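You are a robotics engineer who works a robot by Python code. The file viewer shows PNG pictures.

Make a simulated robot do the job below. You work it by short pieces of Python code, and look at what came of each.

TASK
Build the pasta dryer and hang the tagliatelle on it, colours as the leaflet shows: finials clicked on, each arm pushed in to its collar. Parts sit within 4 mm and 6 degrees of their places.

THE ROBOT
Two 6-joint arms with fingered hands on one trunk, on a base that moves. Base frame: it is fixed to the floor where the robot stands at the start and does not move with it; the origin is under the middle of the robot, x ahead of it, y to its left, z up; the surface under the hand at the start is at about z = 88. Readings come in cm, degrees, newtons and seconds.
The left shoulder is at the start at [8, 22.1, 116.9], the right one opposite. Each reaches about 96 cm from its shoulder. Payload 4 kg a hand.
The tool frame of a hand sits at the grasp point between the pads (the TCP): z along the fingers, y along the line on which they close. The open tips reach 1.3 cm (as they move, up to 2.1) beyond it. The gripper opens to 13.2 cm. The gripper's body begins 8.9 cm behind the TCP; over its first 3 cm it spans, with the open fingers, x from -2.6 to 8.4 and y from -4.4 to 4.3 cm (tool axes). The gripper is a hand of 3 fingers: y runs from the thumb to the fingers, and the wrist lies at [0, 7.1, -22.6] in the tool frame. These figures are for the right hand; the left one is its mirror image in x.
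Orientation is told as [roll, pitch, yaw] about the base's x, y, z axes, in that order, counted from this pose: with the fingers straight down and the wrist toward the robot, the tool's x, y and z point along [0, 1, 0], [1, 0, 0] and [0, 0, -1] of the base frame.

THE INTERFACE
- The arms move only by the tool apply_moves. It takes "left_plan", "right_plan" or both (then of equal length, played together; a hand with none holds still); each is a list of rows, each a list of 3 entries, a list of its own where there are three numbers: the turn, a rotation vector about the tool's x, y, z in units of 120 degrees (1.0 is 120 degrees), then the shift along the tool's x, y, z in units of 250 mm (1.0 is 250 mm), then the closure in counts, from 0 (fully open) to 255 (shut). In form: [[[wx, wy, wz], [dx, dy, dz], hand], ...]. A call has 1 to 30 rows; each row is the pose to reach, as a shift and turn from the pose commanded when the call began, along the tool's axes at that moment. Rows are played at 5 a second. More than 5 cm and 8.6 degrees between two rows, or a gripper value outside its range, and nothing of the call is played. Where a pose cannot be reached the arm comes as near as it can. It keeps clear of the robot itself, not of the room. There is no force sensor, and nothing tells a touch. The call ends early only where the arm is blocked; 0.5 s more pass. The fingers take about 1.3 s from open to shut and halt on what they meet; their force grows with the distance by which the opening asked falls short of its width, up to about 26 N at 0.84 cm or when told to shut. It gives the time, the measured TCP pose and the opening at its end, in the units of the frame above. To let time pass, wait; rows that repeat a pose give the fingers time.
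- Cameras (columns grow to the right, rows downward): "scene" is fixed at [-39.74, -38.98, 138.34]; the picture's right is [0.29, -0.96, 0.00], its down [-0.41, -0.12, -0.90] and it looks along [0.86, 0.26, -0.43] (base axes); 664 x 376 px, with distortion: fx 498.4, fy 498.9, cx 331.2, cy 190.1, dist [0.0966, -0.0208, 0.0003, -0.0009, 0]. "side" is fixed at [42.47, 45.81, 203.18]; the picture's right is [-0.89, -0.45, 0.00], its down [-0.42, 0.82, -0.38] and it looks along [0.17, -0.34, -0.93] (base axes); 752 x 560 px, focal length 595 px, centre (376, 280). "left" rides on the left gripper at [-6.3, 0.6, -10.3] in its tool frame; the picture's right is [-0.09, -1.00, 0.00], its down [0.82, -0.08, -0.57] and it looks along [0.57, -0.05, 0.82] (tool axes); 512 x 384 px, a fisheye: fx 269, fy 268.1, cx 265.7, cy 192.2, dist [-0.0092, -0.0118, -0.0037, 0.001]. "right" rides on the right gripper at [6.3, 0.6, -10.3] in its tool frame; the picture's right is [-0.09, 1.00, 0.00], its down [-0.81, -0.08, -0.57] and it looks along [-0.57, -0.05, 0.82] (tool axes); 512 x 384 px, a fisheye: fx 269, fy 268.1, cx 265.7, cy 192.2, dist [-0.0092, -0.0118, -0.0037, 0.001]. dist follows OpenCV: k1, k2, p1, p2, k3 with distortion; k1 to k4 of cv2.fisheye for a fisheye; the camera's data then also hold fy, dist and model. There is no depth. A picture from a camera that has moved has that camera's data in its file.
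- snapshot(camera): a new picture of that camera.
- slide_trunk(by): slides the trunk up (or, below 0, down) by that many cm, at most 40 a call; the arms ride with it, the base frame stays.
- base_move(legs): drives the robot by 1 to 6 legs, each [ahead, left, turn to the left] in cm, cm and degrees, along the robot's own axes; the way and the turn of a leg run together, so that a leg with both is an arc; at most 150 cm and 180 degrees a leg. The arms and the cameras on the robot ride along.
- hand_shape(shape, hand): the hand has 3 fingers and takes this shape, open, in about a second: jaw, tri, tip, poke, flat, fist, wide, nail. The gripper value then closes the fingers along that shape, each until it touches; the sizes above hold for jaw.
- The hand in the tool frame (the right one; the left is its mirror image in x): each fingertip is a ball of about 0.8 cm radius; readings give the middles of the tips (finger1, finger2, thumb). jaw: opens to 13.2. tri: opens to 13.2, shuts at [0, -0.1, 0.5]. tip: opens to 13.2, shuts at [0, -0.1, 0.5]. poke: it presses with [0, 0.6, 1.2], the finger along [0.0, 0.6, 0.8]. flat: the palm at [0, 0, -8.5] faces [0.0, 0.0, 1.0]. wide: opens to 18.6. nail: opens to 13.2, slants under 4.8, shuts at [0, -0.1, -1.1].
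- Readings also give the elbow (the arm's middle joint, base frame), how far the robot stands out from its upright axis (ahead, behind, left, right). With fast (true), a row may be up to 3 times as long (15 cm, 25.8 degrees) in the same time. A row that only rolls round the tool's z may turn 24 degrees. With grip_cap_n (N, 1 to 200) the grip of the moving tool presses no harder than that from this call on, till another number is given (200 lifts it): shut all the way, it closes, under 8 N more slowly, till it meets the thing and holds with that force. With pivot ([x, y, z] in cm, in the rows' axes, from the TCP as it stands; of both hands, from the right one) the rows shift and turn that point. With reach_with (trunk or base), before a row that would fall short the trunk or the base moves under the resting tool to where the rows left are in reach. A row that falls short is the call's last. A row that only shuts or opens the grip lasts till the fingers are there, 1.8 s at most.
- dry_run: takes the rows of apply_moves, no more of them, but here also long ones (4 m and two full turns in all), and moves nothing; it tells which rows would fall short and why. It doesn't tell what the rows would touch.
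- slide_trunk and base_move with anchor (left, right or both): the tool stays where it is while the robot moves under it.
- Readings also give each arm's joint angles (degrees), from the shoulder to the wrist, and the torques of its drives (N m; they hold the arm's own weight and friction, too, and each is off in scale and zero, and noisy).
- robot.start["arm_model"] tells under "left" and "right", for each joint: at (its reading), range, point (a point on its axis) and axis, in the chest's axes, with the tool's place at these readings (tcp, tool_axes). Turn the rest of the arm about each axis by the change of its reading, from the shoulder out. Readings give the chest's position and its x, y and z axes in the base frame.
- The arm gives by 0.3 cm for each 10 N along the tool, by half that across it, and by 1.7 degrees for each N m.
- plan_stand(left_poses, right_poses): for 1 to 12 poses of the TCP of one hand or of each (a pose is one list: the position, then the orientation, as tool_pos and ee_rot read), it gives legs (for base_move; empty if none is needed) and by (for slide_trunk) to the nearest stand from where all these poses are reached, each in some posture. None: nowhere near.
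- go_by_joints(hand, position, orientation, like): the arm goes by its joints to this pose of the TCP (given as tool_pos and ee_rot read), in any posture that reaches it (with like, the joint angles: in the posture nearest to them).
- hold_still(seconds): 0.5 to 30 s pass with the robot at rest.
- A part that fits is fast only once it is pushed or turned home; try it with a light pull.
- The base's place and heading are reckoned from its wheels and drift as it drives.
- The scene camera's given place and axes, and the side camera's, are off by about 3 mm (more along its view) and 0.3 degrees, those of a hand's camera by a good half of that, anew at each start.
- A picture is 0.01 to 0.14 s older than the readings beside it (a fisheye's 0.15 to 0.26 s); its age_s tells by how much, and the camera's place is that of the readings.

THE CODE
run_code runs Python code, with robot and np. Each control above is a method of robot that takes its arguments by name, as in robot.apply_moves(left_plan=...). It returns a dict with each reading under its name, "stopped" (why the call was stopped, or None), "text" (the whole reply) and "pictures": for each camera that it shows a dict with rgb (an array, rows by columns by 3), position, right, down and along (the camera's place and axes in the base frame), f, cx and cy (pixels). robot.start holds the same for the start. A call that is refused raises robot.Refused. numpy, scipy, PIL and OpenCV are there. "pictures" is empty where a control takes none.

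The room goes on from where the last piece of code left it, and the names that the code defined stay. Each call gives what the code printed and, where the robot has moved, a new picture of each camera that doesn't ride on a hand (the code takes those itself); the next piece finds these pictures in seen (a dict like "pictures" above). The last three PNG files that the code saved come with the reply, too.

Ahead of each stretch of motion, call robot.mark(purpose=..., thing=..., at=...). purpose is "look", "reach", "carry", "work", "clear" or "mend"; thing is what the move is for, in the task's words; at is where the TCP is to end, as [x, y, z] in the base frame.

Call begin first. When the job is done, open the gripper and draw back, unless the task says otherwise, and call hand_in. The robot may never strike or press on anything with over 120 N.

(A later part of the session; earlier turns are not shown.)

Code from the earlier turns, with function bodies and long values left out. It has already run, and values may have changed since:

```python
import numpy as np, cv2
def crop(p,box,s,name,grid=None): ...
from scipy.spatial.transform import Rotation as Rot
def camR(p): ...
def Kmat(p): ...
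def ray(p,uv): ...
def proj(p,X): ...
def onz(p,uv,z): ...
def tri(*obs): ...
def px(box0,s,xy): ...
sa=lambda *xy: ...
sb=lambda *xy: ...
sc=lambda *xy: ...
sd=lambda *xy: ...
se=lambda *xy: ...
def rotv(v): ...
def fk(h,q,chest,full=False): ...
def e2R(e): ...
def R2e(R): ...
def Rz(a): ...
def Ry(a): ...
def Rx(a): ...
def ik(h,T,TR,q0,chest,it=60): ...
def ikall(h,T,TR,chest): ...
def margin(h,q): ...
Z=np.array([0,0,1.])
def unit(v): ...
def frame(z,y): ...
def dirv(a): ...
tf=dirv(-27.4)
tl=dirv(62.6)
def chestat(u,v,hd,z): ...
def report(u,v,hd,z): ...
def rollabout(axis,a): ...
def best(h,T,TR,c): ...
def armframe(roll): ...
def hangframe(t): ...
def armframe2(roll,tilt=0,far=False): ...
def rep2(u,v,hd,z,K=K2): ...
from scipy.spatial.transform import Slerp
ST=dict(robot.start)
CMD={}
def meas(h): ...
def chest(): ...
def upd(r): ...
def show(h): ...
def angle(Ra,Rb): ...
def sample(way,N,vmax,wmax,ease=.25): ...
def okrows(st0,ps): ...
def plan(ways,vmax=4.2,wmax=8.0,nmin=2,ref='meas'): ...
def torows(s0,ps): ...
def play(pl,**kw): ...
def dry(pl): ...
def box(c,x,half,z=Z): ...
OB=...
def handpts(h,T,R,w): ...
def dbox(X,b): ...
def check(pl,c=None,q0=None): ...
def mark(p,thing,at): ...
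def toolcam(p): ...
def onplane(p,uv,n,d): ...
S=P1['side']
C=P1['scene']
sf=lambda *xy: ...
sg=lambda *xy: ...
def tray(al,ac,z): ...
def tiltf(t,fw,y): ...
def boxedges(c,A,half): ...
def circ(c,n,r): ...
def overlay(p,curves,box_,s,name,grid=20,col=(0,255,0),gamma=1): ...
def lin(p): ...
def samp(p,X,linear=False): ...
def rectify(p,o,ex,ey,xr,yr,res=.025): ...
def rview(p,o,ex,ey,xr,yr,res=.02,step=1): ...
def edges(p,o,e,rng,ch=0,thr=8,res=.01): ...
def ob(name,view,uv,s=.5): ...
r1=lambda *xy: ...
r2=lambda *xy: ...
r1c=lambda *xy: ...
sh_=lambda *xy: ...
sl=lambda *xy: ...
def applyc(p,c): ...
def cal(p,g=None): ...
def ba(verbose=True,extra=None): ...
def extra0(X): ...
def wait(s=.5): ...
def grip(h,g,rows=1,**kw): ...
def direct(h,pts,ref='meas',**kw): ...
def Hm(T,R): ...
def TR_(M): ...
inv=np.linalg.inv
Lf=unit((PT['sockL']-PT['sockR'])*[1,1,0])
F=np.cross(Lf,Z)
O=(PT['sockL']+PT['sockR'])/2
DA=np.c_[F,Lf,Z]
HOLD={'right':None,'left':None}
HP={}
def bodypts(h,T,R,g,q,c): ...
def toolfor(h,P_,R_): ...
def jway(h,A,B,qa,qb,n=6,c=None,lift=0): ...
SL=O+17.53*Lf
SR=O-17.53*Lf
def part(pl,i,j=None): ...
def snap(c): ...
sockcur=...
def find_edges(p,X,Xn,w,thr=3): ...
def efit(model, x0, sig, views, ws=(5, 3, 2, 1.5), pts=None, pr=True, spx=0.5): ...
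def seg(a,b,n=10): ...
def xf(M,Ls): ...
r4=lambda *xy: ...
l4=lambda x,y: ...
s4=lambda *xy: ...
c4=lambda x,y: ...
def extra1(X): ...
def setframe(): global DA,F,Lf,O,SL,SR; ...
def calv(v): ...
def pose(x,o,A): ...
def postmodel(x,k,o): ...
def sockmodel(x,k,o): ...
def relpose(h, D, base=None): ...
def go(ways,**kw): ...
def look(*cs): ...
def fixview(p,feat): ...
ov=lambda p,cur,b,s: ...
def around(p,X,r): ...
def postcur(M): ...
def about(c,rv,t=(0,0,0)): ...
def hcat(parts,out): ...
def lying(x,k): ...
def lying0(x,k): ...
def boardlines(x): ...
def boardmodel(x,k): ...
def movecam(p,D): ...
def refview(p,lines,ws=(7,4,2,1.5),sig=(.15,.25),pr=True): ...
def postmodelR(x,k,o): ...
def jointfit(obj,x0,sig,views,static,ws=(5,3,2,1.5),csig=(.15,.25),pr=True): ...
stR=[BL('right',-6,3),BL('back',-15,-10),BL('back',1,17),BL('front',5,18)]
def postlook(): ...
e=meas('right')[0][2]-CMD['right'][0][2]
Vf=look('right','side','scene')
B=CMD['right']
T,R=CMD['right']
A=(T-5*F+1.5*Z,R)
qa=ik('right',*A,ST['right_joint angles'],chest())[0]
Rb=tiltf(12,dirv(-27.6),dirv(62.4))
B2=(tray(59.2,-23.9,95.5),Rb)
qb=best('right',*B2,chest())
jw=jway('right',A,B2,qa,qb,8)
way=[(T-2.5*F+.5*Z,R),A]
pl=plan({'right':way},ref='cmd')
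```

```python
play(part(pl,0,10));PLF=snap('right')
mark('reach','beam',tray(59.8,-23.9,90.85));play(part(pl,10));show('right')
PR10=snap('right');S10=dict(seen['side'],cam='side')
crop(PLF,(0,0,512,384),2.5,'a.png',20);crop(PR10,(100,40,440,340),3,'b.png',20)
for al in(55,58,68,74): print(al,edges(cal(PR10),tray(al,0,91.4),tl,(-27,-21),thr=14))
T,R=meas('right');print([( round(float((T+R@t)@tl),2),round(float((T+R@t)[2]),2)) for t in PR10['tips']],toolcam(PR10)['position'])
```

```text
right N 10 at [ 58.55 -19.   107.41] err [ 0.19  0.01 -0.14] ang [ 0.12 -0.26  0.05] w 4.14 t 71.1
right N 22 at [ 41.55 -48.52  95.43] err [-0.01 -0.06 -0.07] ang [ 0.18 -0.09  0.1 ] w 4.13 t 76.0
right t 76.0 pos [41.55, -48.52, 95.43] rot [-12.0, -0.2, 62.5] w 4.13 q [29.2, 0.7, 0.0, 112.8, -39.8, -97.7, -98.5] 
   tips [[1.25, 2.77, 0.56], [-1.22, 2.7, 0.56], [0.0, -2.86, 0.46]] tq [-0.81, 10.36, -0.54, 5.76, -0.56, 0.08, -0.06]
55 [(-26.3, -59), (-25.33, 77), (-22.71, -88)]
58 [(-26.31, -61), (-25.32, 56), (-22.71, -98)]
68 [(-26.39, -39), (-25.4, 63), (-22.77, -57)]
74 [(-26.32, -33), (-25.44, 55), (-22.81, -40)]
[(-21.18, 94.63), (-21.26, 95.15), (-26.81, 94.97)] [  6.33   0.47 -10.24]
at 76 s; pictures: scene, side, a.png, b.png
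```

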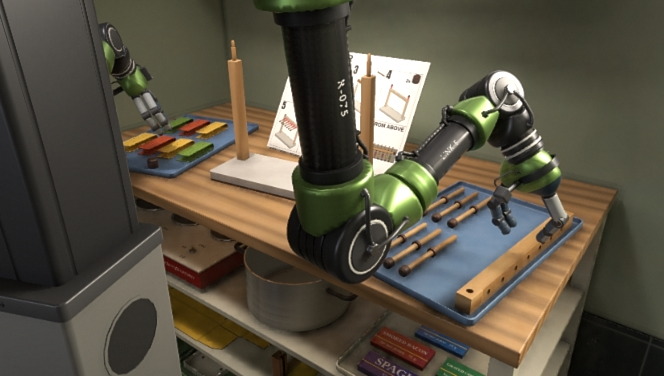

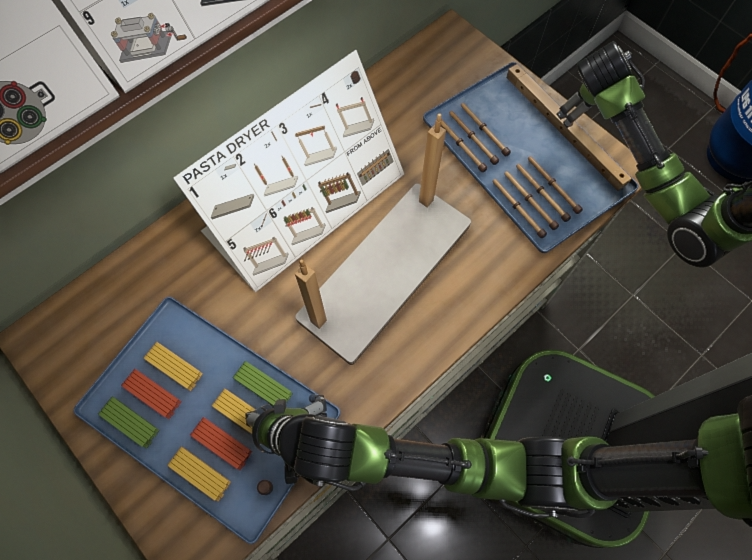

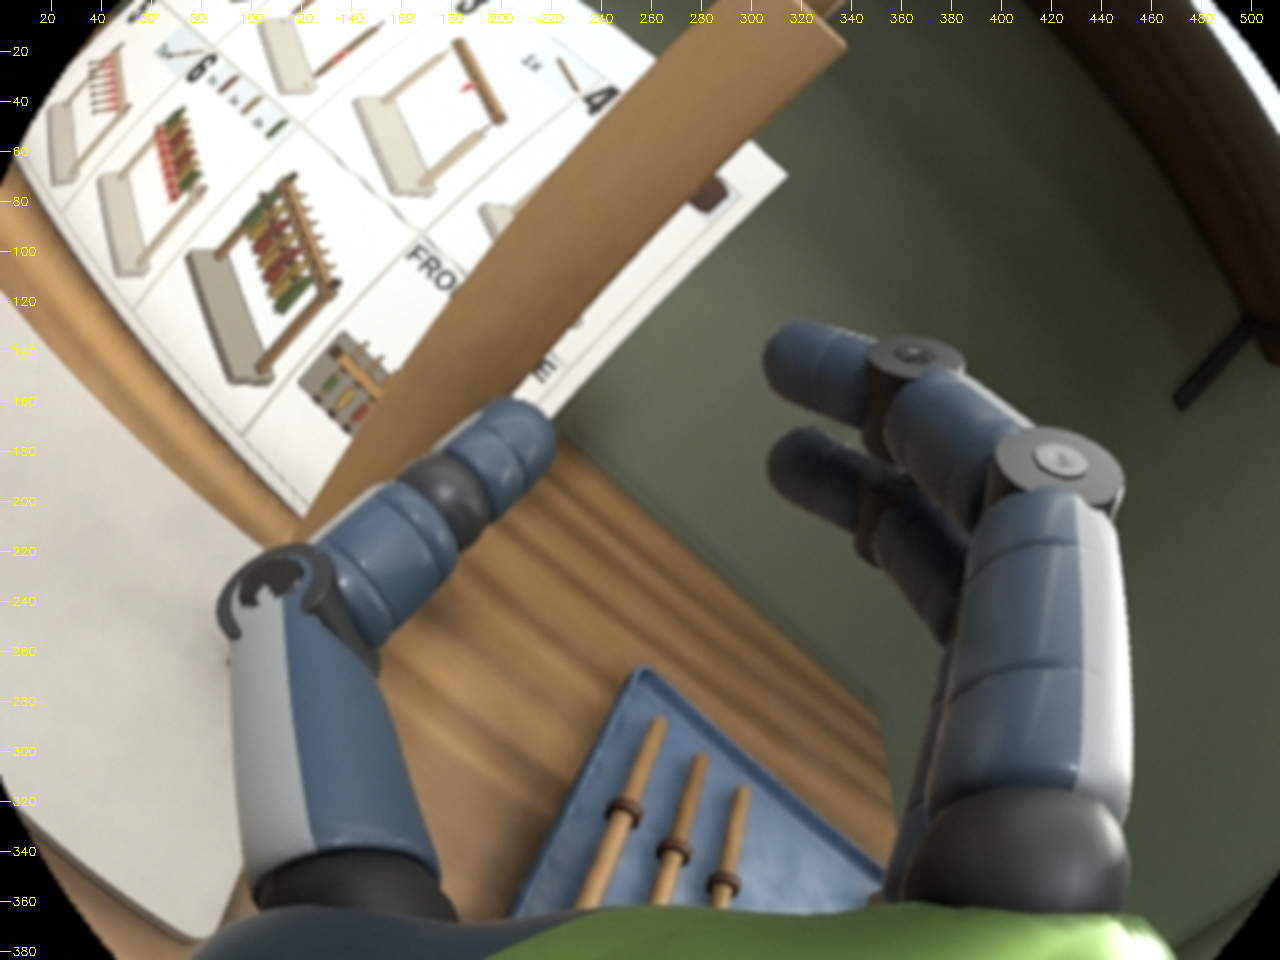

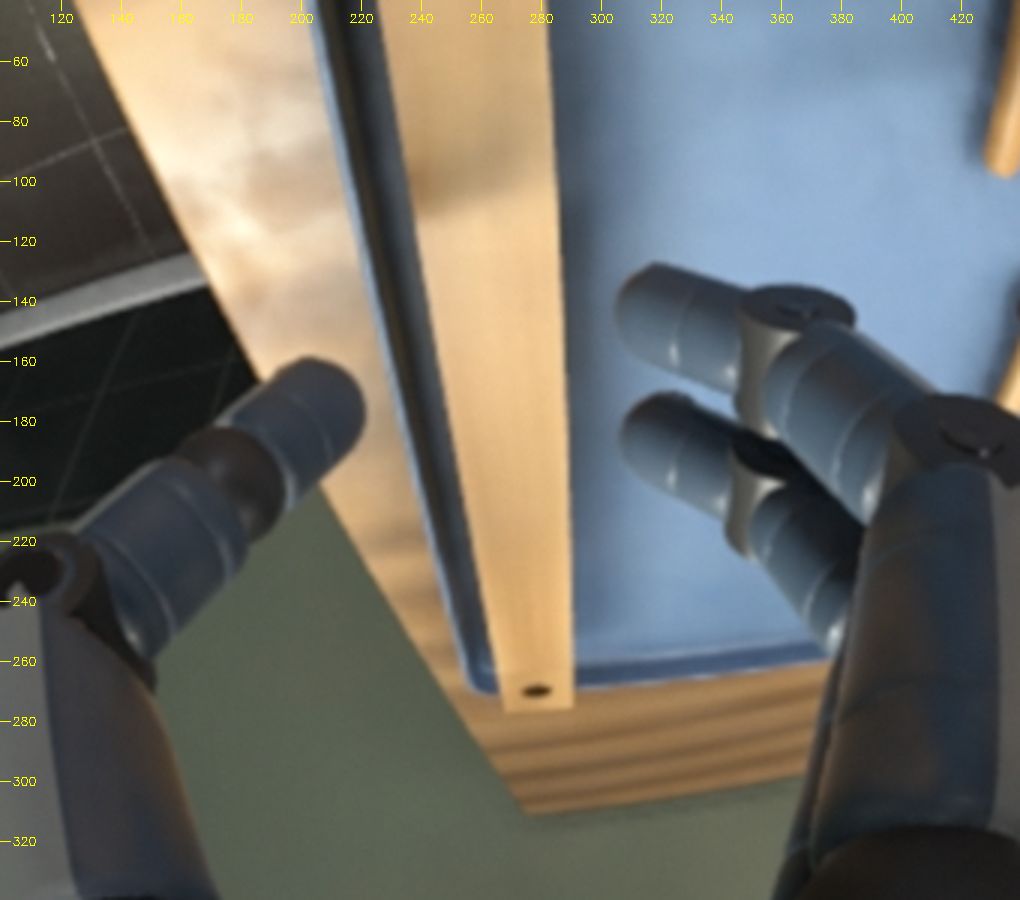

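```python
def blob(p,uv,r,dark=True):
    im=p['rgb'].astype(float).sum(2);uv=np.array(uv,float)
    for _ in range(4):
        yy,xx=np.mgrid[int(uv[1]-r-1):int(uv[1]+r+3),int(uv[0]-r-1):int(uv[0]+r+3)];d=np.hypot(xx-uv[0],yy-uv[1]);v=im[yy,xx]
        bg=np.median(v[(d>r-1)&(d<r+.5)]);w=np.clip(bg-v-.15*(bg-v[d<r].min()),0,None)*(d<r);uv=np.array([(w*xx).sum(),(w*yy).sum()])/w.sum()
    return uv
Sc,Cc=cal(S,'side'),cal(C,'scene')
def beamlying(x,k):
    ac,zt,w,h,yaw,al,L=x;d=dirv(-27.4+yaw);n=np.cross(Z,d);o=tray(al,ac,zt)
    def E(s,dz,a,b): return seg(o+s*w/2*n+dz*Z+a*d,o+s*w/2*n+dz*Z+b*d,20)
    def En(s,dz): return seg(o+s*L/2*d+dz*Z-w*.35*n,o+s*L/2*d+dz*Z+w*.35*n,5)
    if k=='C': return [E(1,0,-18,-12),E(-1,0,-18,18),E(-1,-h,-18,15),En(-1,0),En(-1,-h),En(1,0)]
    if k=='S': return [E(1,0,-18,18),E(1,-h,-18,-12),E(1,-h,15,18),En(-1,0),En(1,0),E(-1,0,-18,-16)]
    return [E(1,0,-6,18),E(-1,0,-6,18),En(1,0)]
xbm,_=jointfit(beamlying,[-24,91.4,2.6,3,-.3,60.3,38.3],[.3,.3,.1,.2,.5,.3,.3],{'S':Sc,'C':Cc,'R':cal(PR10)},{'R':[]},ws=(2.5,2,1.5))
d=dirv(-27.4+xbm[4]);n=np.cross(Z,d);o=tray(xbm[5],xbm[0],xbm[1])
for uv in[(819,632),(888,571),(954,514),(1017,460),(1075,411),(1131,365),(1182,321)]:
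    X=onplane(Cc,blob(Cc,sb(*uv),3.5),n,o@n-xbm[2]/2);print(round((X-o)@d,2),round(X[2]-o[2],2))
for a,b in((sf(992,843),sb(724,629)),(sf(262,111),sb(1193,245))):
    X,e=tri((Sc,blob(Sc,a,3.8)),(Cc,blob(Cc,b,4.5)));print('top hole',round((X-o)@d,2),round((X-o)@n,2),round(X[2]-o[2],2),e)
SP=cal(snap('side'));CP=cal(snap('scene'))
hcat([ov(q,[],around(q,s+27*Z,22),7.5) for q in(SP,CP) for s in(SL,SR)],'a.png')
```

```text
fit [-23.848, 91.344, 2.628, 2.95, -0.197, 60.232, 38.478, -0.058, -0.15, 0.008, -0.061, 0.047, -0.116]
 sd [0.022, 0.029, 0.028, 0.048, 0.091, 0.039, 0.063, 0.159, 0.107, 0.127, 0.252, 0.244, 0.122]
   S [0.1, -0.0, -0.1, 0.1, 0.0, 0.1]
   C [-0.0, 0.1, -0.1, -0.1, -0.1, 0.0]
   R [0.0, -0.0, None]
-13.72 -1.44
-9.15 -1.45
-4.58 -1.42
0.05 -1.39
4.62 -1.42
9.34 -1.5
14.24 -1.66
top hole -17.5 -0.04 -0.0 [0.02, 0.03]
top hole 17.5 -0.01 0.03 [0.04, 0.04]
at 76 s; pictures: a.png
```

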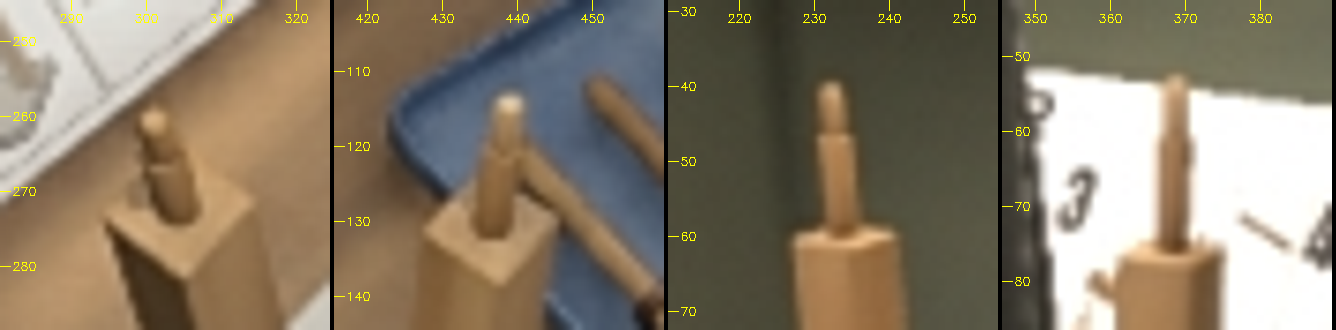

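```python
def cyl(p,a,b,r,n=6):
    a=np.array(a,float);b=np.array(b,float);ax=unit(b-a);X=seg(a,b,n);s=np.cross(ax,X-p['position']);s/=np.linalg.norm(s,axis=1)[:,None]
    return [X+r*s,X-r*s]
def standing(x,k,o,V):
    M=pose(np.r_[x[0],x[1],0,x[2],x[3],x[4]],o,DA);w=1.155;L=x[5];a=lambda z:M[:3,3]+z*M[:3,2]
    if k=='S': E=[seg((w,w,1),(w,w,L-1),16),seg((-w,w,1),(-w,w,L-1),16),seg((-w,-w,1),(-w,-w,L-1),16),seg((-w*.7,w,L),(w*.7,w,L),4),seg((-w,-w*.7,L),(-w,w*.7,L),4)]
    if k=='C': E=[seg((-w,w,8),(-w,w,L-1),16),seg((w,-w,8),(w,-w,L-1),16),seg((-w,-w*.7,L),(-w,w*.7,L),4)]
    return xf(M,E)+cyl(V[k],a(L+1),a(L+2.6),x[6])+cyl(V[k],a(L+3.4),a(L+4.1),x[7],4)
PIN={}
for nm,o in(('L',SL),('R',SR)):
    V={'S':SP,'C':CP};x=efit(lambda x,k:standing(x,k,o,V),[0,0,0,0,0,24.9,.57,.45],[.05,.05,.7,.7,2,.2,.1,.1],V,ws=(2,1.5))
    M=pose(np.r_[x[0],x[1],0,x[2],x[3],x[4]],o,DA);PIN[nm]=M[:3,3]+(x[5]+4.7)*M[:3,2];print(nm,DA.T@(PIN[nm]-O))
print(tri((SP,px(around(SP,SL+27*Z,22)[:2],7.5,(154,122))),(CP,px(around(CP,SL+27*Z,22)[:2],7.5,(831-668,88)))))
print(tri((SP,px(around(SP,SR+27*Z,22)[:2],7.5,(510-334,104))),(CP,px(around(CP,SR+27*Z,22)[:2],7.5,(1174-1002,78)))))
T0,R_=CMD['right'];Tb=tray(59.85,-23.93,90.95)
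direct('right',[(T0+(Tb-T0)*.3,R_),(T0+(Tb-T0)*.65,),(Tb+.5*Z,),(Tb,),(Tb,None,215),(Tb,None,255),(Tb,),(Tb,)],ref='cmd');show('right')
PR11=snap('right');crop(PR11,(100,40,440,340),3,'b.png',20)
```

```text
fit [0.038, 0.048, -0.071, 0.104, -0.895, 25.092, 0.505, 0.382]
 sd [0.054, 0.046, 0.111, 0.134, 1.189, 0.074, 0.021, 0.028]
   S [0.0, -0.0, 0.2, 0.3, 0.4, 0.0, 0.1, -0.0, -0.2]
   C [0.0, -0.2, -0.4, -0.1, -0.1, -0.2, 0.1]
L [ 0.09 17.61 29.79]
fit [0.003, 0.027, -0.055, 0.146, -0.182, 24.885, 0.472, 0.353]
 sd [0.039, 0.047, 0.115, 0.099, 1.313, 0.056, 0.025, 0.024]
   S [0.0, 0.4, 0.1, 0.2, 0.2, 0.0, -0.4, -0.1, -0.0]
   C [0.0, 0.2, -0.6, -0.3, 0.1, -0.0, -0.0]
R [  0.08 -17.47  29.58]
(array([ 69.58,  18.24, 119.76]), [0.02, 0.01])
(array([ 62.3 , -15.98, 119.91]), [0.04, 0.04])
right N 8 at [ 42.18 -48.98  90.76] err [ 0.06 -0.19 -0.19] ang [ 0.18 -0.09  0.1 ] w 2.71 t 78.8
right t 78.8 pos [42.18, -48.98, 90.76] rot [-12.0, -0.2, 62.5] w 2.71 q [29.3, 0.1, 0.0, 105.5, -39.4, -91.7, -93.5] 
   tips [[1.16, 1.94, 0.44], [-1.23, 1.78, 0.44], [-0.06, -1.92, 0.18]] tq [-1.56, 10.77, -0.51, 6.5, -0.31, 0.2, 0.05]
at 79 s; pictures: scene, side, b.png
```

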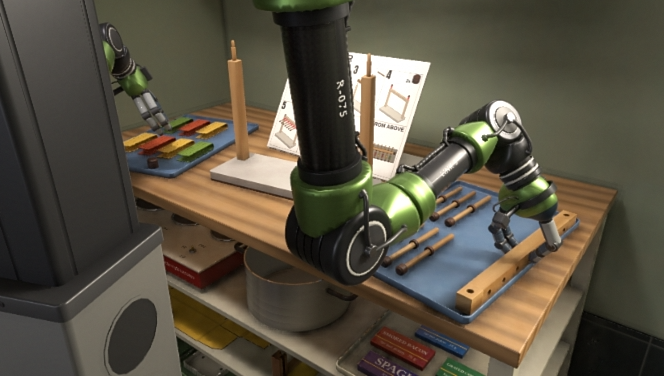

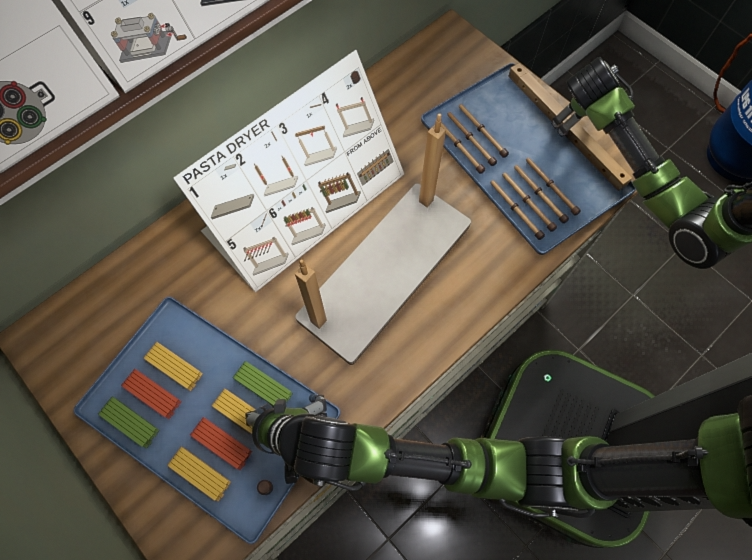

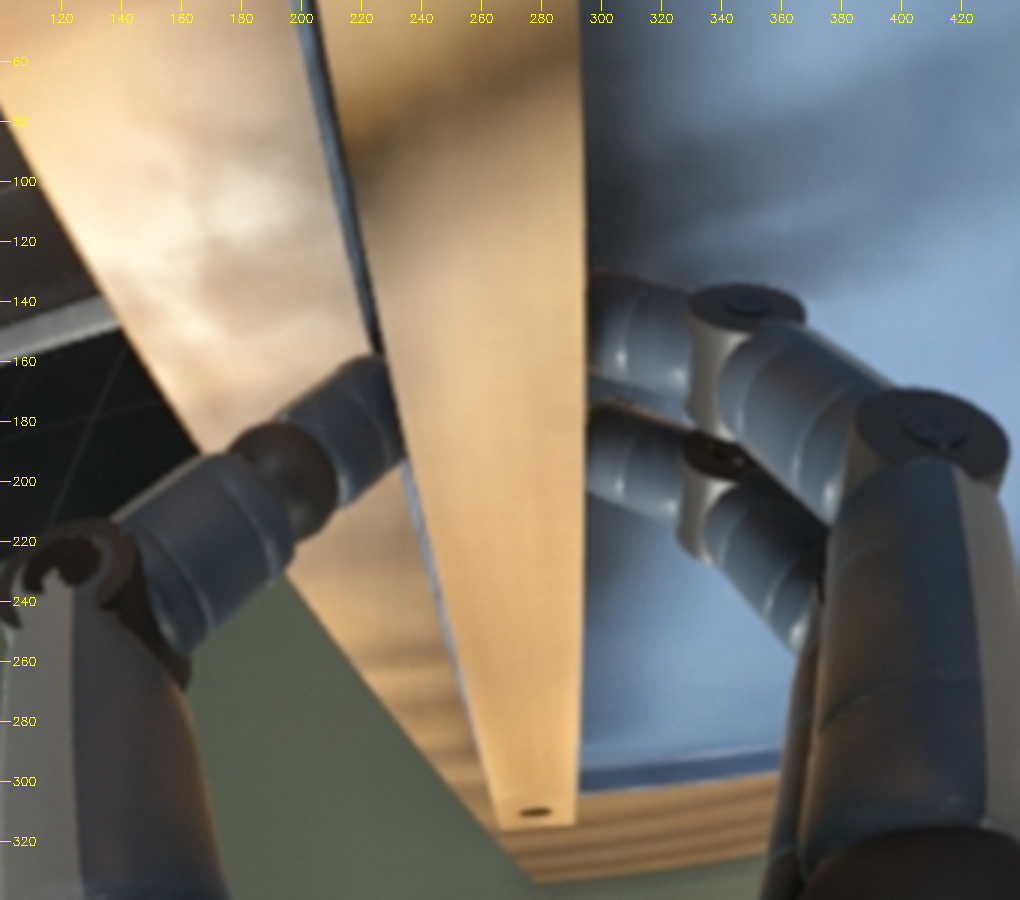

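```python
d=dirv(-27.6);HOLD['right']=inv(Hm(*CMD['right']))@Hm(tray(60.25,-23.9,89.95),np.c_[d,np.cross(Z,d),Z]);print(HOLD['right'])
HP['right']=(np.array([[x,0,0] for x in np.linspace(-18,18,19)]),1.8)
BA_=np.c_[Lf,-F,Z];ZB=O[2]+24.9+1.48   # beam centre when seated
OB['postL']=box(SL+14.8*Z,F,(1.15,1.15,14.8));OB['postR']=box(SR+14.8*Z,F,(1.15,1.15,14.8))
T,R=CMD['right'];A=(T+Z*9,R);qa=ik('right',*A,ST['right_joint angles'],chest())[0]
Pm=np.r_[((PIN['L']+PIN['R'])/2)[:2],119.9+1.5+2.0];B=toolfor('right',Pm,BA_);qb=best('right',*B,chest());print(qa,qb,B[0])
sl_=Slerp([0,1],Rot.from_matrix([R,B[1]]));Rs=lambda t:sl_(t).as_matrix()
way=[(T+4*Z,R),(T+11*Z+1.5*tf,Rs(.08)),(np.array([48,-42,113.]),Rs(.35)),(np.array([54,-30,124.]),Rs(.62)),(np.array([60,-14,128.]),Rs(.85)),(B[0]+2*Z-1*F-2*Lf,Rs(.99)),B]
pl=plan({'right':way},ref='cmd',vmax=3.8,wmax=7);check(pl);dry(pl)
```

```text
[[-0.98  0.   -0.21 -0.18]
 [ 0.    1.   -0.    0.03]
 [ 0.21 -0.   -0.98  1.06]
 [ 0.    0.    0.    1.  ]]
[  28.67    4.02    0.    116.57  -41.23 -103.5  -102.94] [ -21.66   46.22    0.     95.74  -13.18 -101.93 -149.56] [ 65.91   0.72 124.4 ]
 IK fail right 12 1.5 [  13.   26.    0.  130.  -26. -115. -146.]
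 IK fail right 13 2.6 [  10.   30.    0.  129.  -25. -115. -149.]
 IK fail right 14 3.2 [   7.   32.    0.  128.  -23. -115. -150.]
 IK fail right 15 3.5 [   4.   35.    0.  127.  -22. -115. -151.]
 IK fail right 16 3.5 [   0.   37.    0.  125.  -21. -115. -152.]
 IK fail right 17 3.3 [  -3.   39.    0.  122.  -20. -115. -152.]
 IK fail right 18 2.6 [  -7.   41.    0.  119.  -19. -115. -152.]
 IK fail right 19 1.6 [ -10.   42.    0.  116.  -17. -115. -152.]
 IK fail right 20 0.3 [ -13.   43.    0.  112.  -17. -115. -152.]
right N 25 margin 0 maxdq 7 min|q6| 92 qend [ -22.   46.    0.   96.  -13. -102. -150.] {'table': (0.2, 0, 47), 'trayparts': (-3.0, 0, 47), 'postL': (1.6, 25, 65), 'postR': (1.6, 25, 47)}
 arm-arm 20.1 25
right hand would fall short: row 12, 13, 14, 15, 16, 17, 18, 19, 20, 21 (row 12: joint 5 at its end (1 is at the shoulder); short by 2.6 cm and 4.0 degrees; another posture of the arm reaches the last pose; with reach_with the robot looks for a place from which the rows are in reach)
right fingertips at the last pose, as now bent (base frame): [[63.8, 0.0, 123.8], [64.4, 2.3, 124.3], [67.8, 0.3, 124.2]]
at 79 s; pictures: scene, side
```

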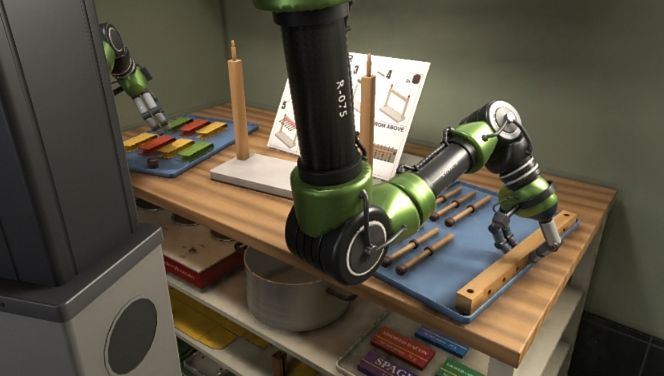

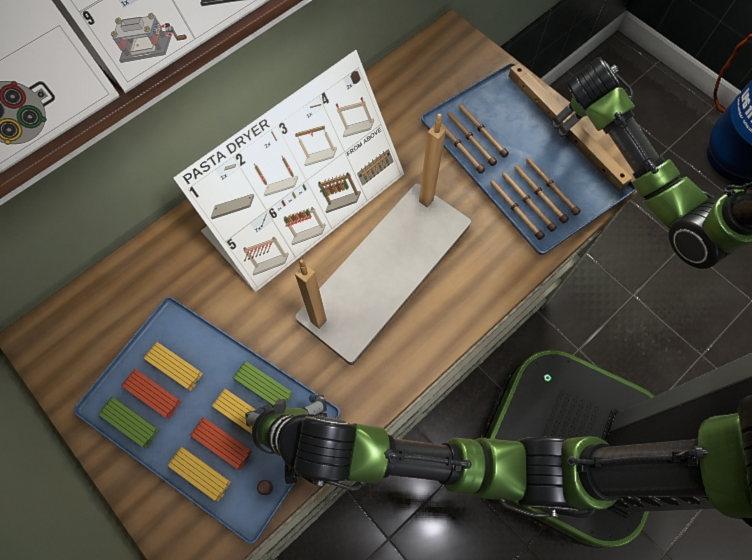

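```python
B1=(B[0]+2*Z-1*F-1.5*Lf,B[1]);qb=best('right',*B1,chest())
jw=jway('right',A,B1,qa,qb,8);way=[(T+4*Z,R),A]
for i,(T_,R_) in enumerate(jw):
    t=(i+1)/8;way.append((T_+np.sin(np.pi*t)*(9.5*Z+0*F),R_))
way.append(B)
pl=plan({'right':way},ref='cmd',vmax=3.8,wmax=7);check(pl);dry(pl)
for i,(T_,R_,g) in enumerate(pl['right']):
    if i%3==0:
        M=Hm(T_,R_)@HOLD['right'];print(i,T_,'far',M[:3,3]+19*M[:3,0],'near',M[:3,3]-19*M[:3,0],round(angle(M[:3,:3],M[:3,:3])),M[:3,2])
```

```text
IK fail right 13 0.5 [   7.   32.    0.  113.  -31. -115. -131.]
 IK fail right 14 0.6 [   4.   35.    0.  111.  -30. -115. -133.]
 IK fail right 15 0.4 [   2.   37.    0.  110.  -28. -115. -135.]
right N 25 margin 0 maxdq 5 min|q6| 92 qend [ -22.   46.    0.   96.  -13. -102. -150.] {'table': (0.2, 0, 47), 'leaflet': (4.9, 13, 65), 'trayparts': (-3.0, 0, 47), 'postL': (1.6, 25, 65), 'postR': (1.6, 25, 47)}
 arm-arm 20.1 25
right hand would fall short: row 13, 14, 15, 16 (row 13: joint 5 at its end (1 is at the shoulder); short by 1.3 cm and 2.0 degrees; another posture of the arm reaches the last pose; with reach_with the robot looks for a place from which the rows are in reach)
right fingertips at the last pose, as now bent (base frame): [[63.8, 0.0, 123.8], [64.4, 2.3, 124.3], [67.8, 0.3, 124.2]]
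0 [ 42.12 -48.79  90.95] far [ 59.33 -57.75  89.95] near [ 25.65 -40.14  89.95] 0 [-0. -0.  1.]
3 [ 42.12 -48.79  96.95] far [ 59.33 -57.75  95.95] near [ 25.65 -40.14  95.95] 0 [-0.  0.  1.]
6 [ 46.57 -45.98 104.58] far [ 65.04 -51.88 103.41] near [ 28.87 -40.22 103.74] 0 [ 0.   -0.03  1.  ]
9 [ 52.84 -40.64 110.95] far [ 72.19 -41.74 109.7 ] near [ 34.26 -39.4  110.2 ] 0 [ 0.01 -0.06  1.  ]
12 [ 58.05 -34.08 116.82] far [ 77.01 -29.99 115.62] near [ 39.82 -37.79 116.03] 0 [ 0.03 -0.07  1.  ]
15 [ 62.23 -26.01 121.56] far [ 79.16 -16.56 120.5 ] near [ 45.88 -34.89 120.62] 0 [ 0.04 -0.07  1.  ]
18 [ 64.86 -16.59 124.58] far [ 77.96  -2.27 123.67] near [ 52.17 -30.18 123.49] 0 [ 0.05 -0.05  1.  ]
21 [ 65.37  -6.77 125.93] far [ 73.2   10.99 125.05] near [ 57.77 -23.74 124.82] 0 [ 0.03 -0.02  1.  ]
24 [ 65.36   0.39 125.25] far [ 69.32  19.38 124.25] near [ 61.5  -17.8  124.25] 0 [0. 0. 1.]
at 79 s; pictures: scene, side
```

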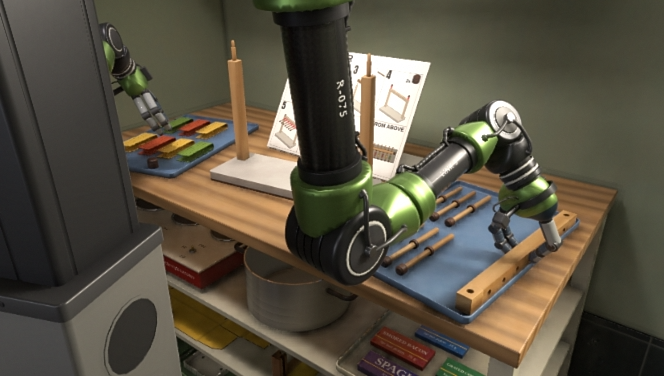

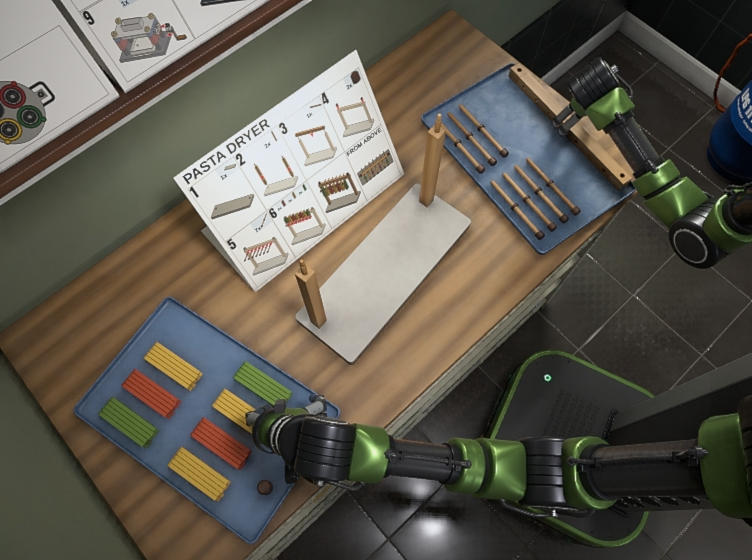

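```python
def relax(h,T,R,lim=109,c=None):
    c=c or chest()
    for _ in range(8):
        q=best(h,T,R,c)
        if q is None or abs(q[5])<=lim+.3: break
        q[5]=np.sign(q[5])*lim;R=fk(h,q,c)[1]
    return R
way=[(T+4*Z,R),A]
for i,(T_,R_) in enumerate(jw):
    t=(i+1)/8;T2=T_+np.sin(np.pi*t)*(11*Z);way.append((T2,relax('right',T2,R_)))
way.append(B)
pl=plan({'right':way},ref='cmd',vmax=3.8,wmax=7);check(pl)
mark('carry','beam',B[0])
play(part(pl,0,3));show('right');q=snap('scene');crop(q,(325,165,600,340),3,'c.png')
print(np.abs(q['rgb'][230:270,335:440].astype(float)-seen['scene']['rgb'][230:270,335:440]).mean())
```

```text
right N 25 margin 6 maxdq 5 min|q6| 92 qend [ -22.   46.    0.   96.  -13. -102. -150.] {'table': (0.2, 0, 47), 'trayparts': (-3.0, 0, 47), 'postL': (1.6, 25, 65), 'postR': (1.6, 25, 47)}
 arm-arm 20.1 25
right N 3 at [ 42.2  -48.8   96.76] err [ 0.08 -0.01 -0.21] ang [ 0.18 -0.09  0.1 ] w 2.66 t 80.0
right t 80.0 pos [42.2, -48.8, 96.76] rot [-12.0, -0.2, 62.5] w 2.66 q [29.1, 2.3, 0.0, 113.5, -40.0, -99.6, -99.9] 
   tips [[1.16, 1.94, 0.44], [-1.23, 1.78, 0.44], [-0.06, -1.92, 0.18]] tq [-0.68, 12.1, -0.44, 6.41, -0.65, 0.24, -0.04]
22.585079365079366
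at 80 s; pictures: scene, side, c.png
```

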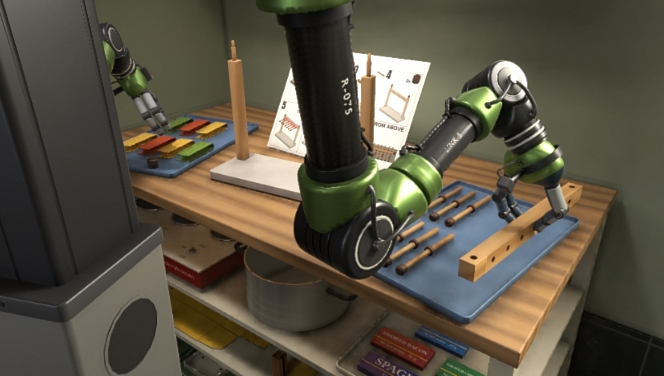

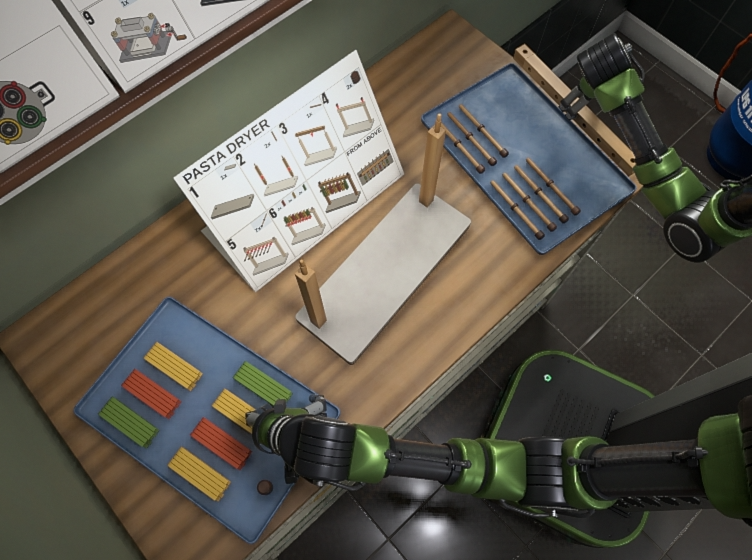

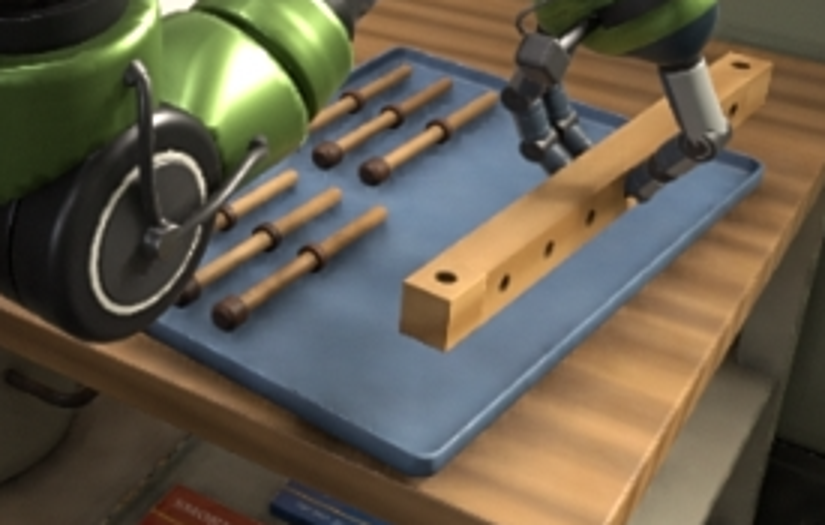

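```python
play(part(pl,3));wait(.5);show('right')
V12=look('right','side','scene','left')
def beamcur(M): return boxedges(M[:3,3],M[:3,:3],(19.2,1.31,1.48))+[circ(M[:3,3]+s*17.5*M[:3,0]+1.48*M[:3,2],M[:3,2],.55) for s in(1,-1)]
M=Hm(*CMD['right'])@HOLD['right']
overlay(V12['S'],beamcur(M),(270,80,490,300),5,'a.png',10);overlay(V12['C'],beamcur(M),(205,0,405,100),6.5,'b.png',10)
hcat([(crop,V12['R'],(130,40,410,384),2.5),(crop,V12['L'],(100,150,330,384),2.5)],'c.png')
```

```text
right N 22 at [ 65.99   0.71 124.43] err [ 0.08 -0.01  0.03] ang [ 0.08 -0.12  0.07] w 2.65 t 85.6
right t 86.1 pos [65.99, 0.7, 124.45] rot [-12.1, 0.1, 168.2] w 2.65 q [-21.4, 46.1, 0.0, 96.9, -13.1, -102.6, -149.8] 
   tips [[1.12, 1.79, 0.38], [-1.23, 1.78, 0.44], [0.08, -1.89, 0.27]] tq [-0.76, 23.57, -0.43, 4.89, -0.14, 0.61, 0.04]
at 86 s; pictures: scene, side, a.png, b.png, c.png
```

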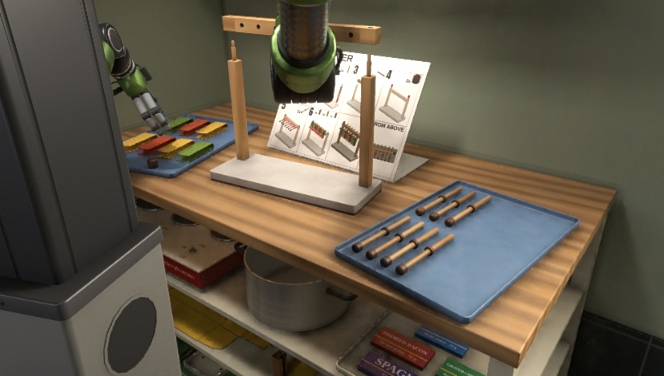

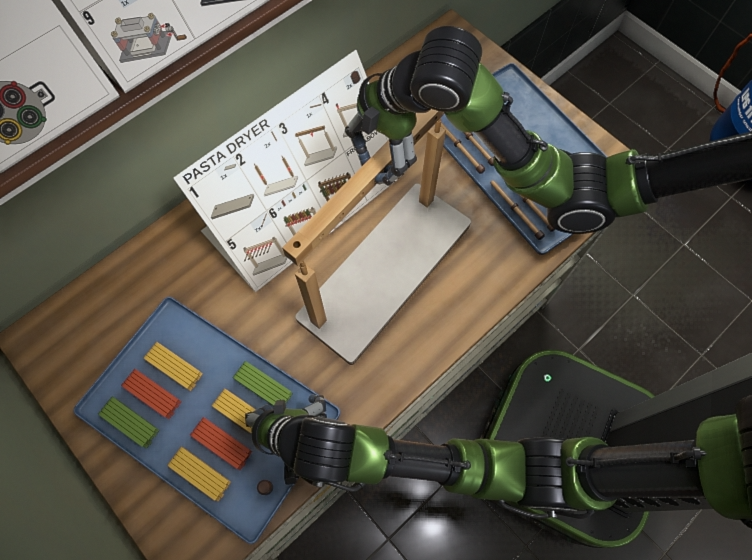

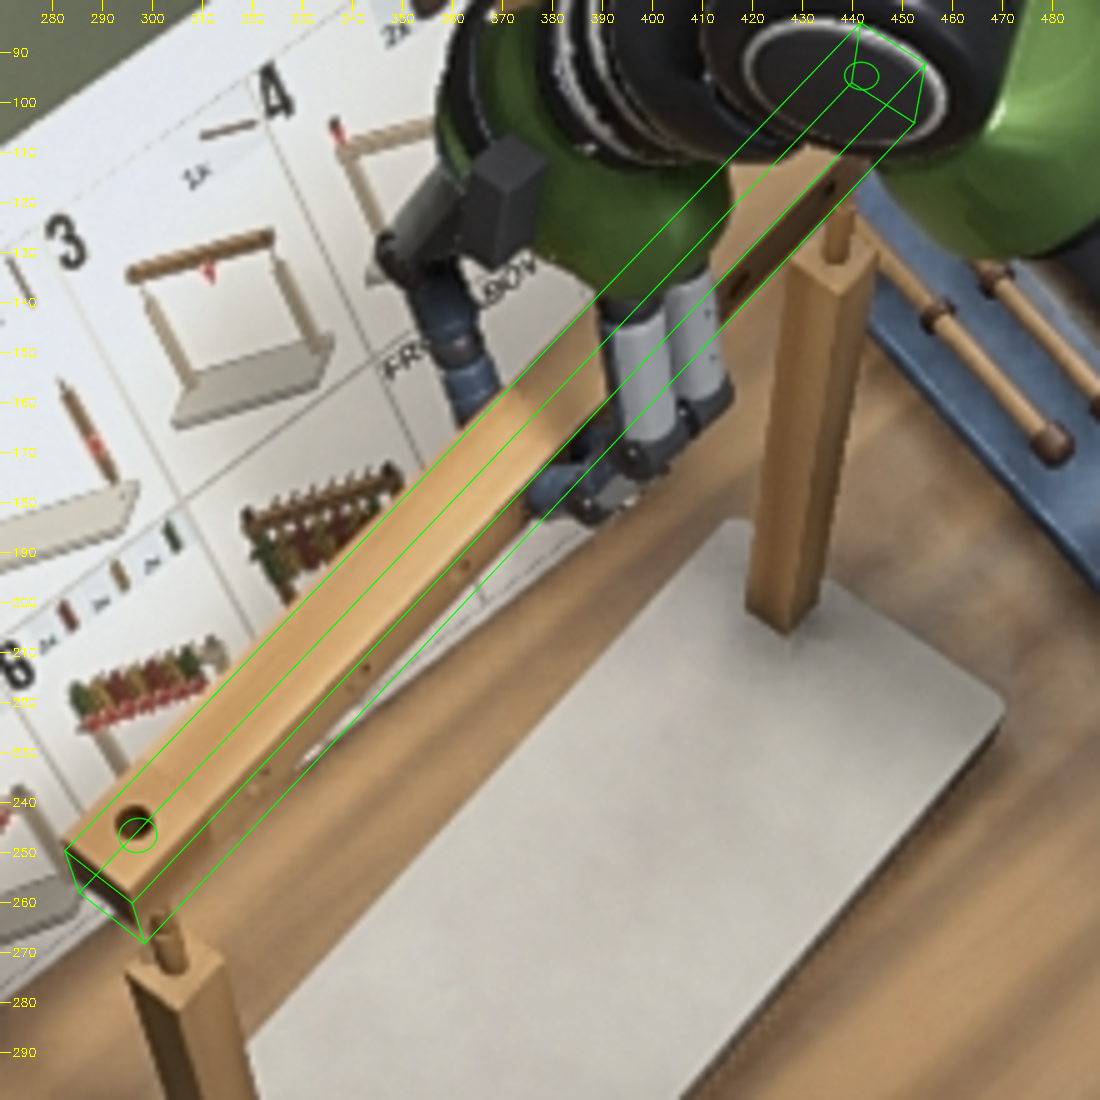

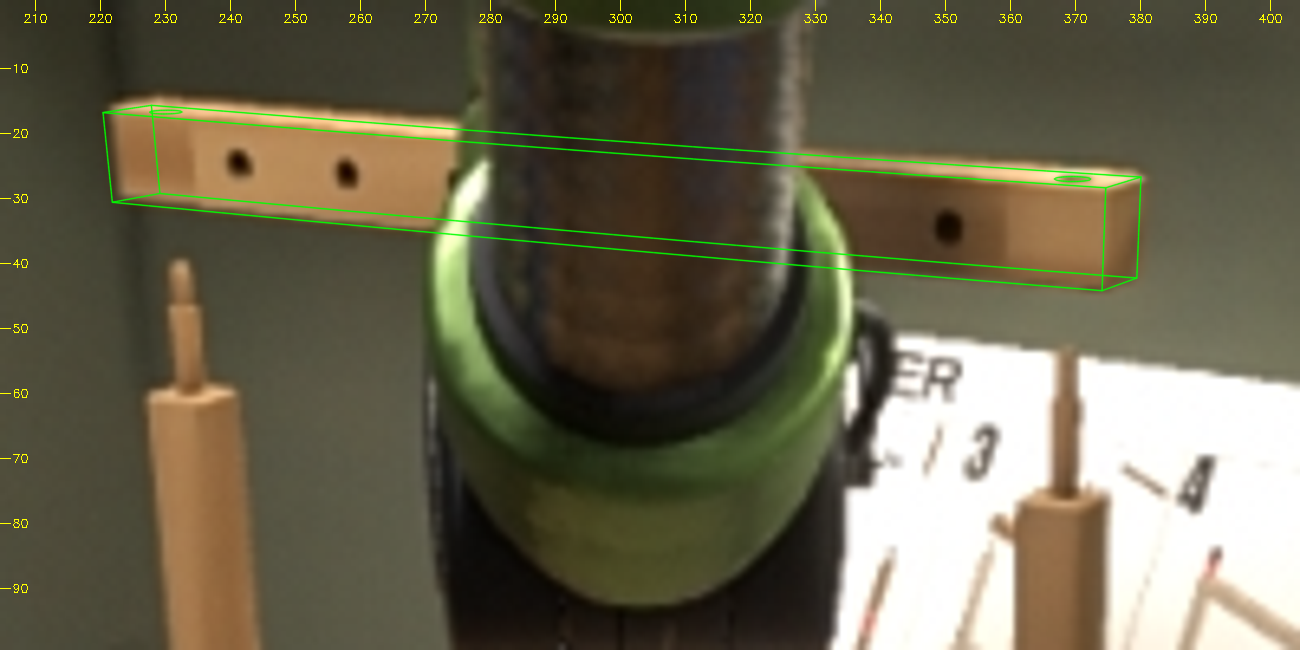

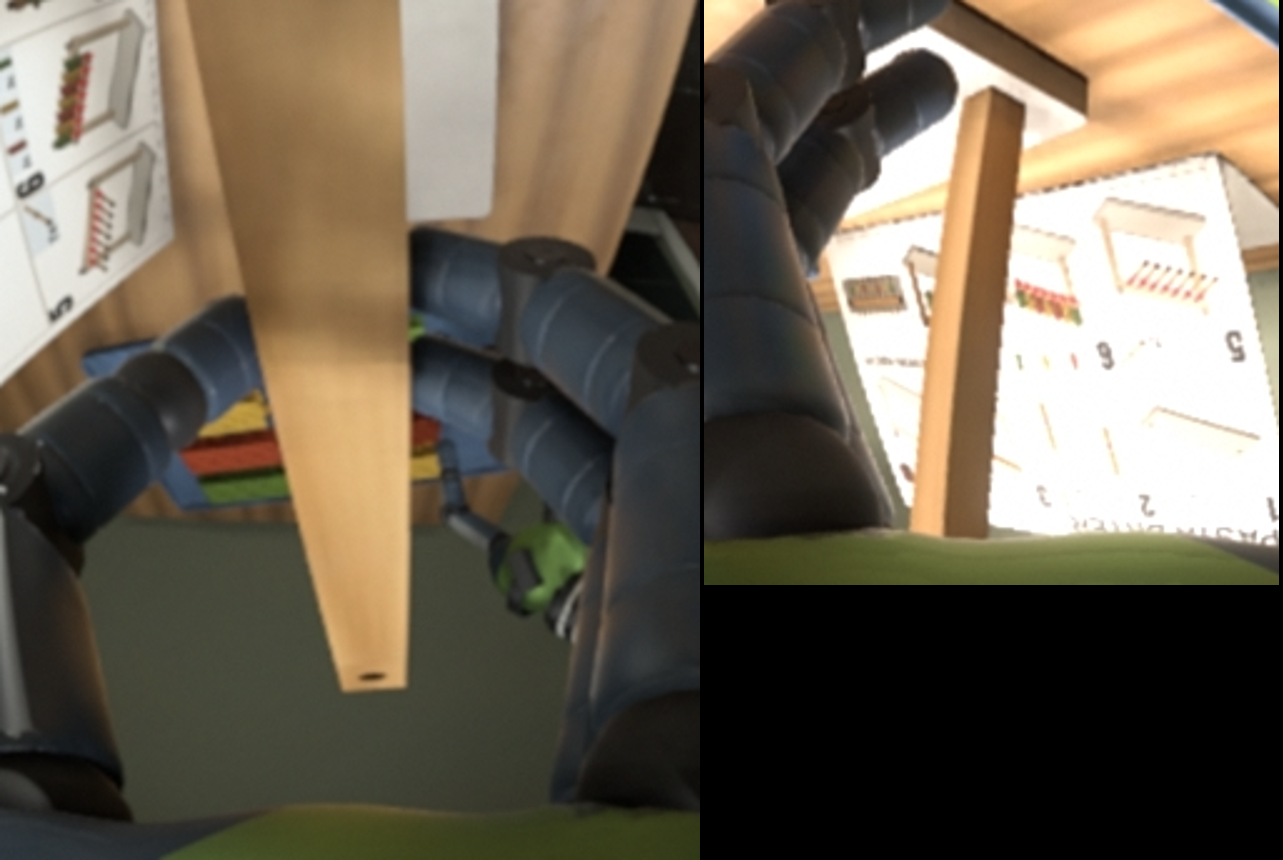

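```python
bw,bh,bl=1.31,1.48,19.22
def beamfit(V,x0,sig=(.4,.4,.4,3,1.5,1.5),ws=(3,2,1.5),Mref=None):
    o=np.r_[O[:2],ZB]
    def model(x,k):
        M=pose(x,o,BA_)
        if k=='S': E=[seg((2,-bw,bh),(10,-bw,bh)),seg((10,-bw,bh),(19,-bw,bh)),seg((2,bw,bh),(10,bw,bh)),seg((10,bw,bh),(19,bw,bh)),seg((3,bw,-bh),(9,bw,-bh)),seg((-9,bw,-bh),(-13,bw,-bh)),seg((-9,bw,bh),(-13,bw,bh)),seg((bl,-bw*.7,bh),(bl,bw*.7,bh),5)]
        if k=='C': E=[seg((10,-bw,bh),(18.5,-bw,bh)),seg((-7,-bw,bh),(-15,-bw,bh)),seg((8,bw,-bh),(15,bw,-bh)),seg((-9,bw,-bh),(-15,bw,-bh)),seg((bl,bw,-bh*.7),(bl,bw,bh*.7),5),seg((-bl,-bw,-bh*.7),(-bl,-bw,bh*.7),5)]
        return xf(M,E)
    x=efit(model,x0,sig,V,ws=ws,pr=False);M=pose(x,o,BA_);pt=lambda x,v:(pose(x,o,BA_)@np.r_[v,1])[:3]
    B_=[('C',(s,bw,0),blob(V['C'],proj(V['C'],pt(x,(s,bw,0))),3.8)) for s in(13.72,9.15,-13.72)]
    if x[2]>4.7: B_.append(('S',(17.5,0,bh),blob(V['S'],proj(V['S'],pt(x,(17.5,0,bh))),5)))
    x=efit(model,x,sig,V,ws=(1.5,1.5),pts=lambda x:[(k,pt(x,v),uv,.2) for k,v,uv in B_])
    print([(proj(V[k],pt(x,v))-uv).round(2).tolist() for k,v,uv in B_])
    M=pose(x,o,BA_)
    for s,nm in((1,'L'),(-1,'R')): print(nm,'hole bottom - pin tip (F,Lf,Z)',DA.T@(pt(x,(s*17.5,0,-bh))-np.r_[PIN[nm][:2],119.9]))
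    return x,M
xB,MB=beamfit({k:V12[k] for k in'SC'},[0,-.2,6.9,0,0,0])
```

```text
fit [-0.089, -0.19, 6.769, -1.719, -0.25, -0.628]
 sd [0.022, 0.018, 0.019, 0.54, 0.082, 0.08]
   S [-0.2, 0.0, -0.0, -0.0, -0.1, 0.1, -0.1, -0.0]
   C [0.1, 0.1, 0.3, -0.1, 0.0, 0.2]
[[0.2, 0.09], [0.16, 0.06], [-0.41, -0.03], [-0.06, 0.18]]
L hole bottom - pin tip (F,Lf,Z) [ 0.33 -0.19  2.22]
R hole bottom - pin tip (F,Lf,Z) [-0.04 -0.11  2.06]
at 86 s; pictures: none, as the robot has not moved
```

```python
Mt=Hm(np.r_[((PIN['L']+PIN['R'])/2)[:2],119.9+.4+bh],BA_@Ry(-0.0));D=Mt@inv(MB);B=relpose('right',D)
go({'right':[B]},vmax=.8,nmin=4);wait(.5)
V12=look('side','scene');xB,MB=beamfit(V12,[0,0,119.9+.4+bh-ZB,0,0,0])
hcat([ov(V12['C'],[],around(V12['C'],PIN[s],18),9) for s in'LR']+[ov(V12['S'],[],around(V12['S'],PIN['L'],18),9)],'a.png')
```

```text
right N 4 at [ 66.03   0.84 122.7 ] err [ 0.16 -0.05  0.04] ang [-0.12 -0.3  -0.05] w 2.65 t 87.3
fit [0.016, -0.054, 4.938, 0.137, 0.03, 0.056]
 sd [0.023, 0.02, 0.026, 0.615, 0.11, 0.086]
   S [-0.1, -0.0, 0.0, -0.0, 0.2, 0.1, -0.1, -0.1]
   C [0.0, 0.5, 0.3, -0.6, -0.1, 0.0]
[[0.26, 0.05], [0.22, 0.13], [-0.27, 0.14], [0.01, 0.16]]
L hole bottom - pin tip (F,Lf,Z) [-0.06 -0.09  0.3 ]
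R hole bottom - pin tip (F,Lf,Z) [-0.01 -0.02  0.32]
at 88 s; pictures: scene, side, a.png
```

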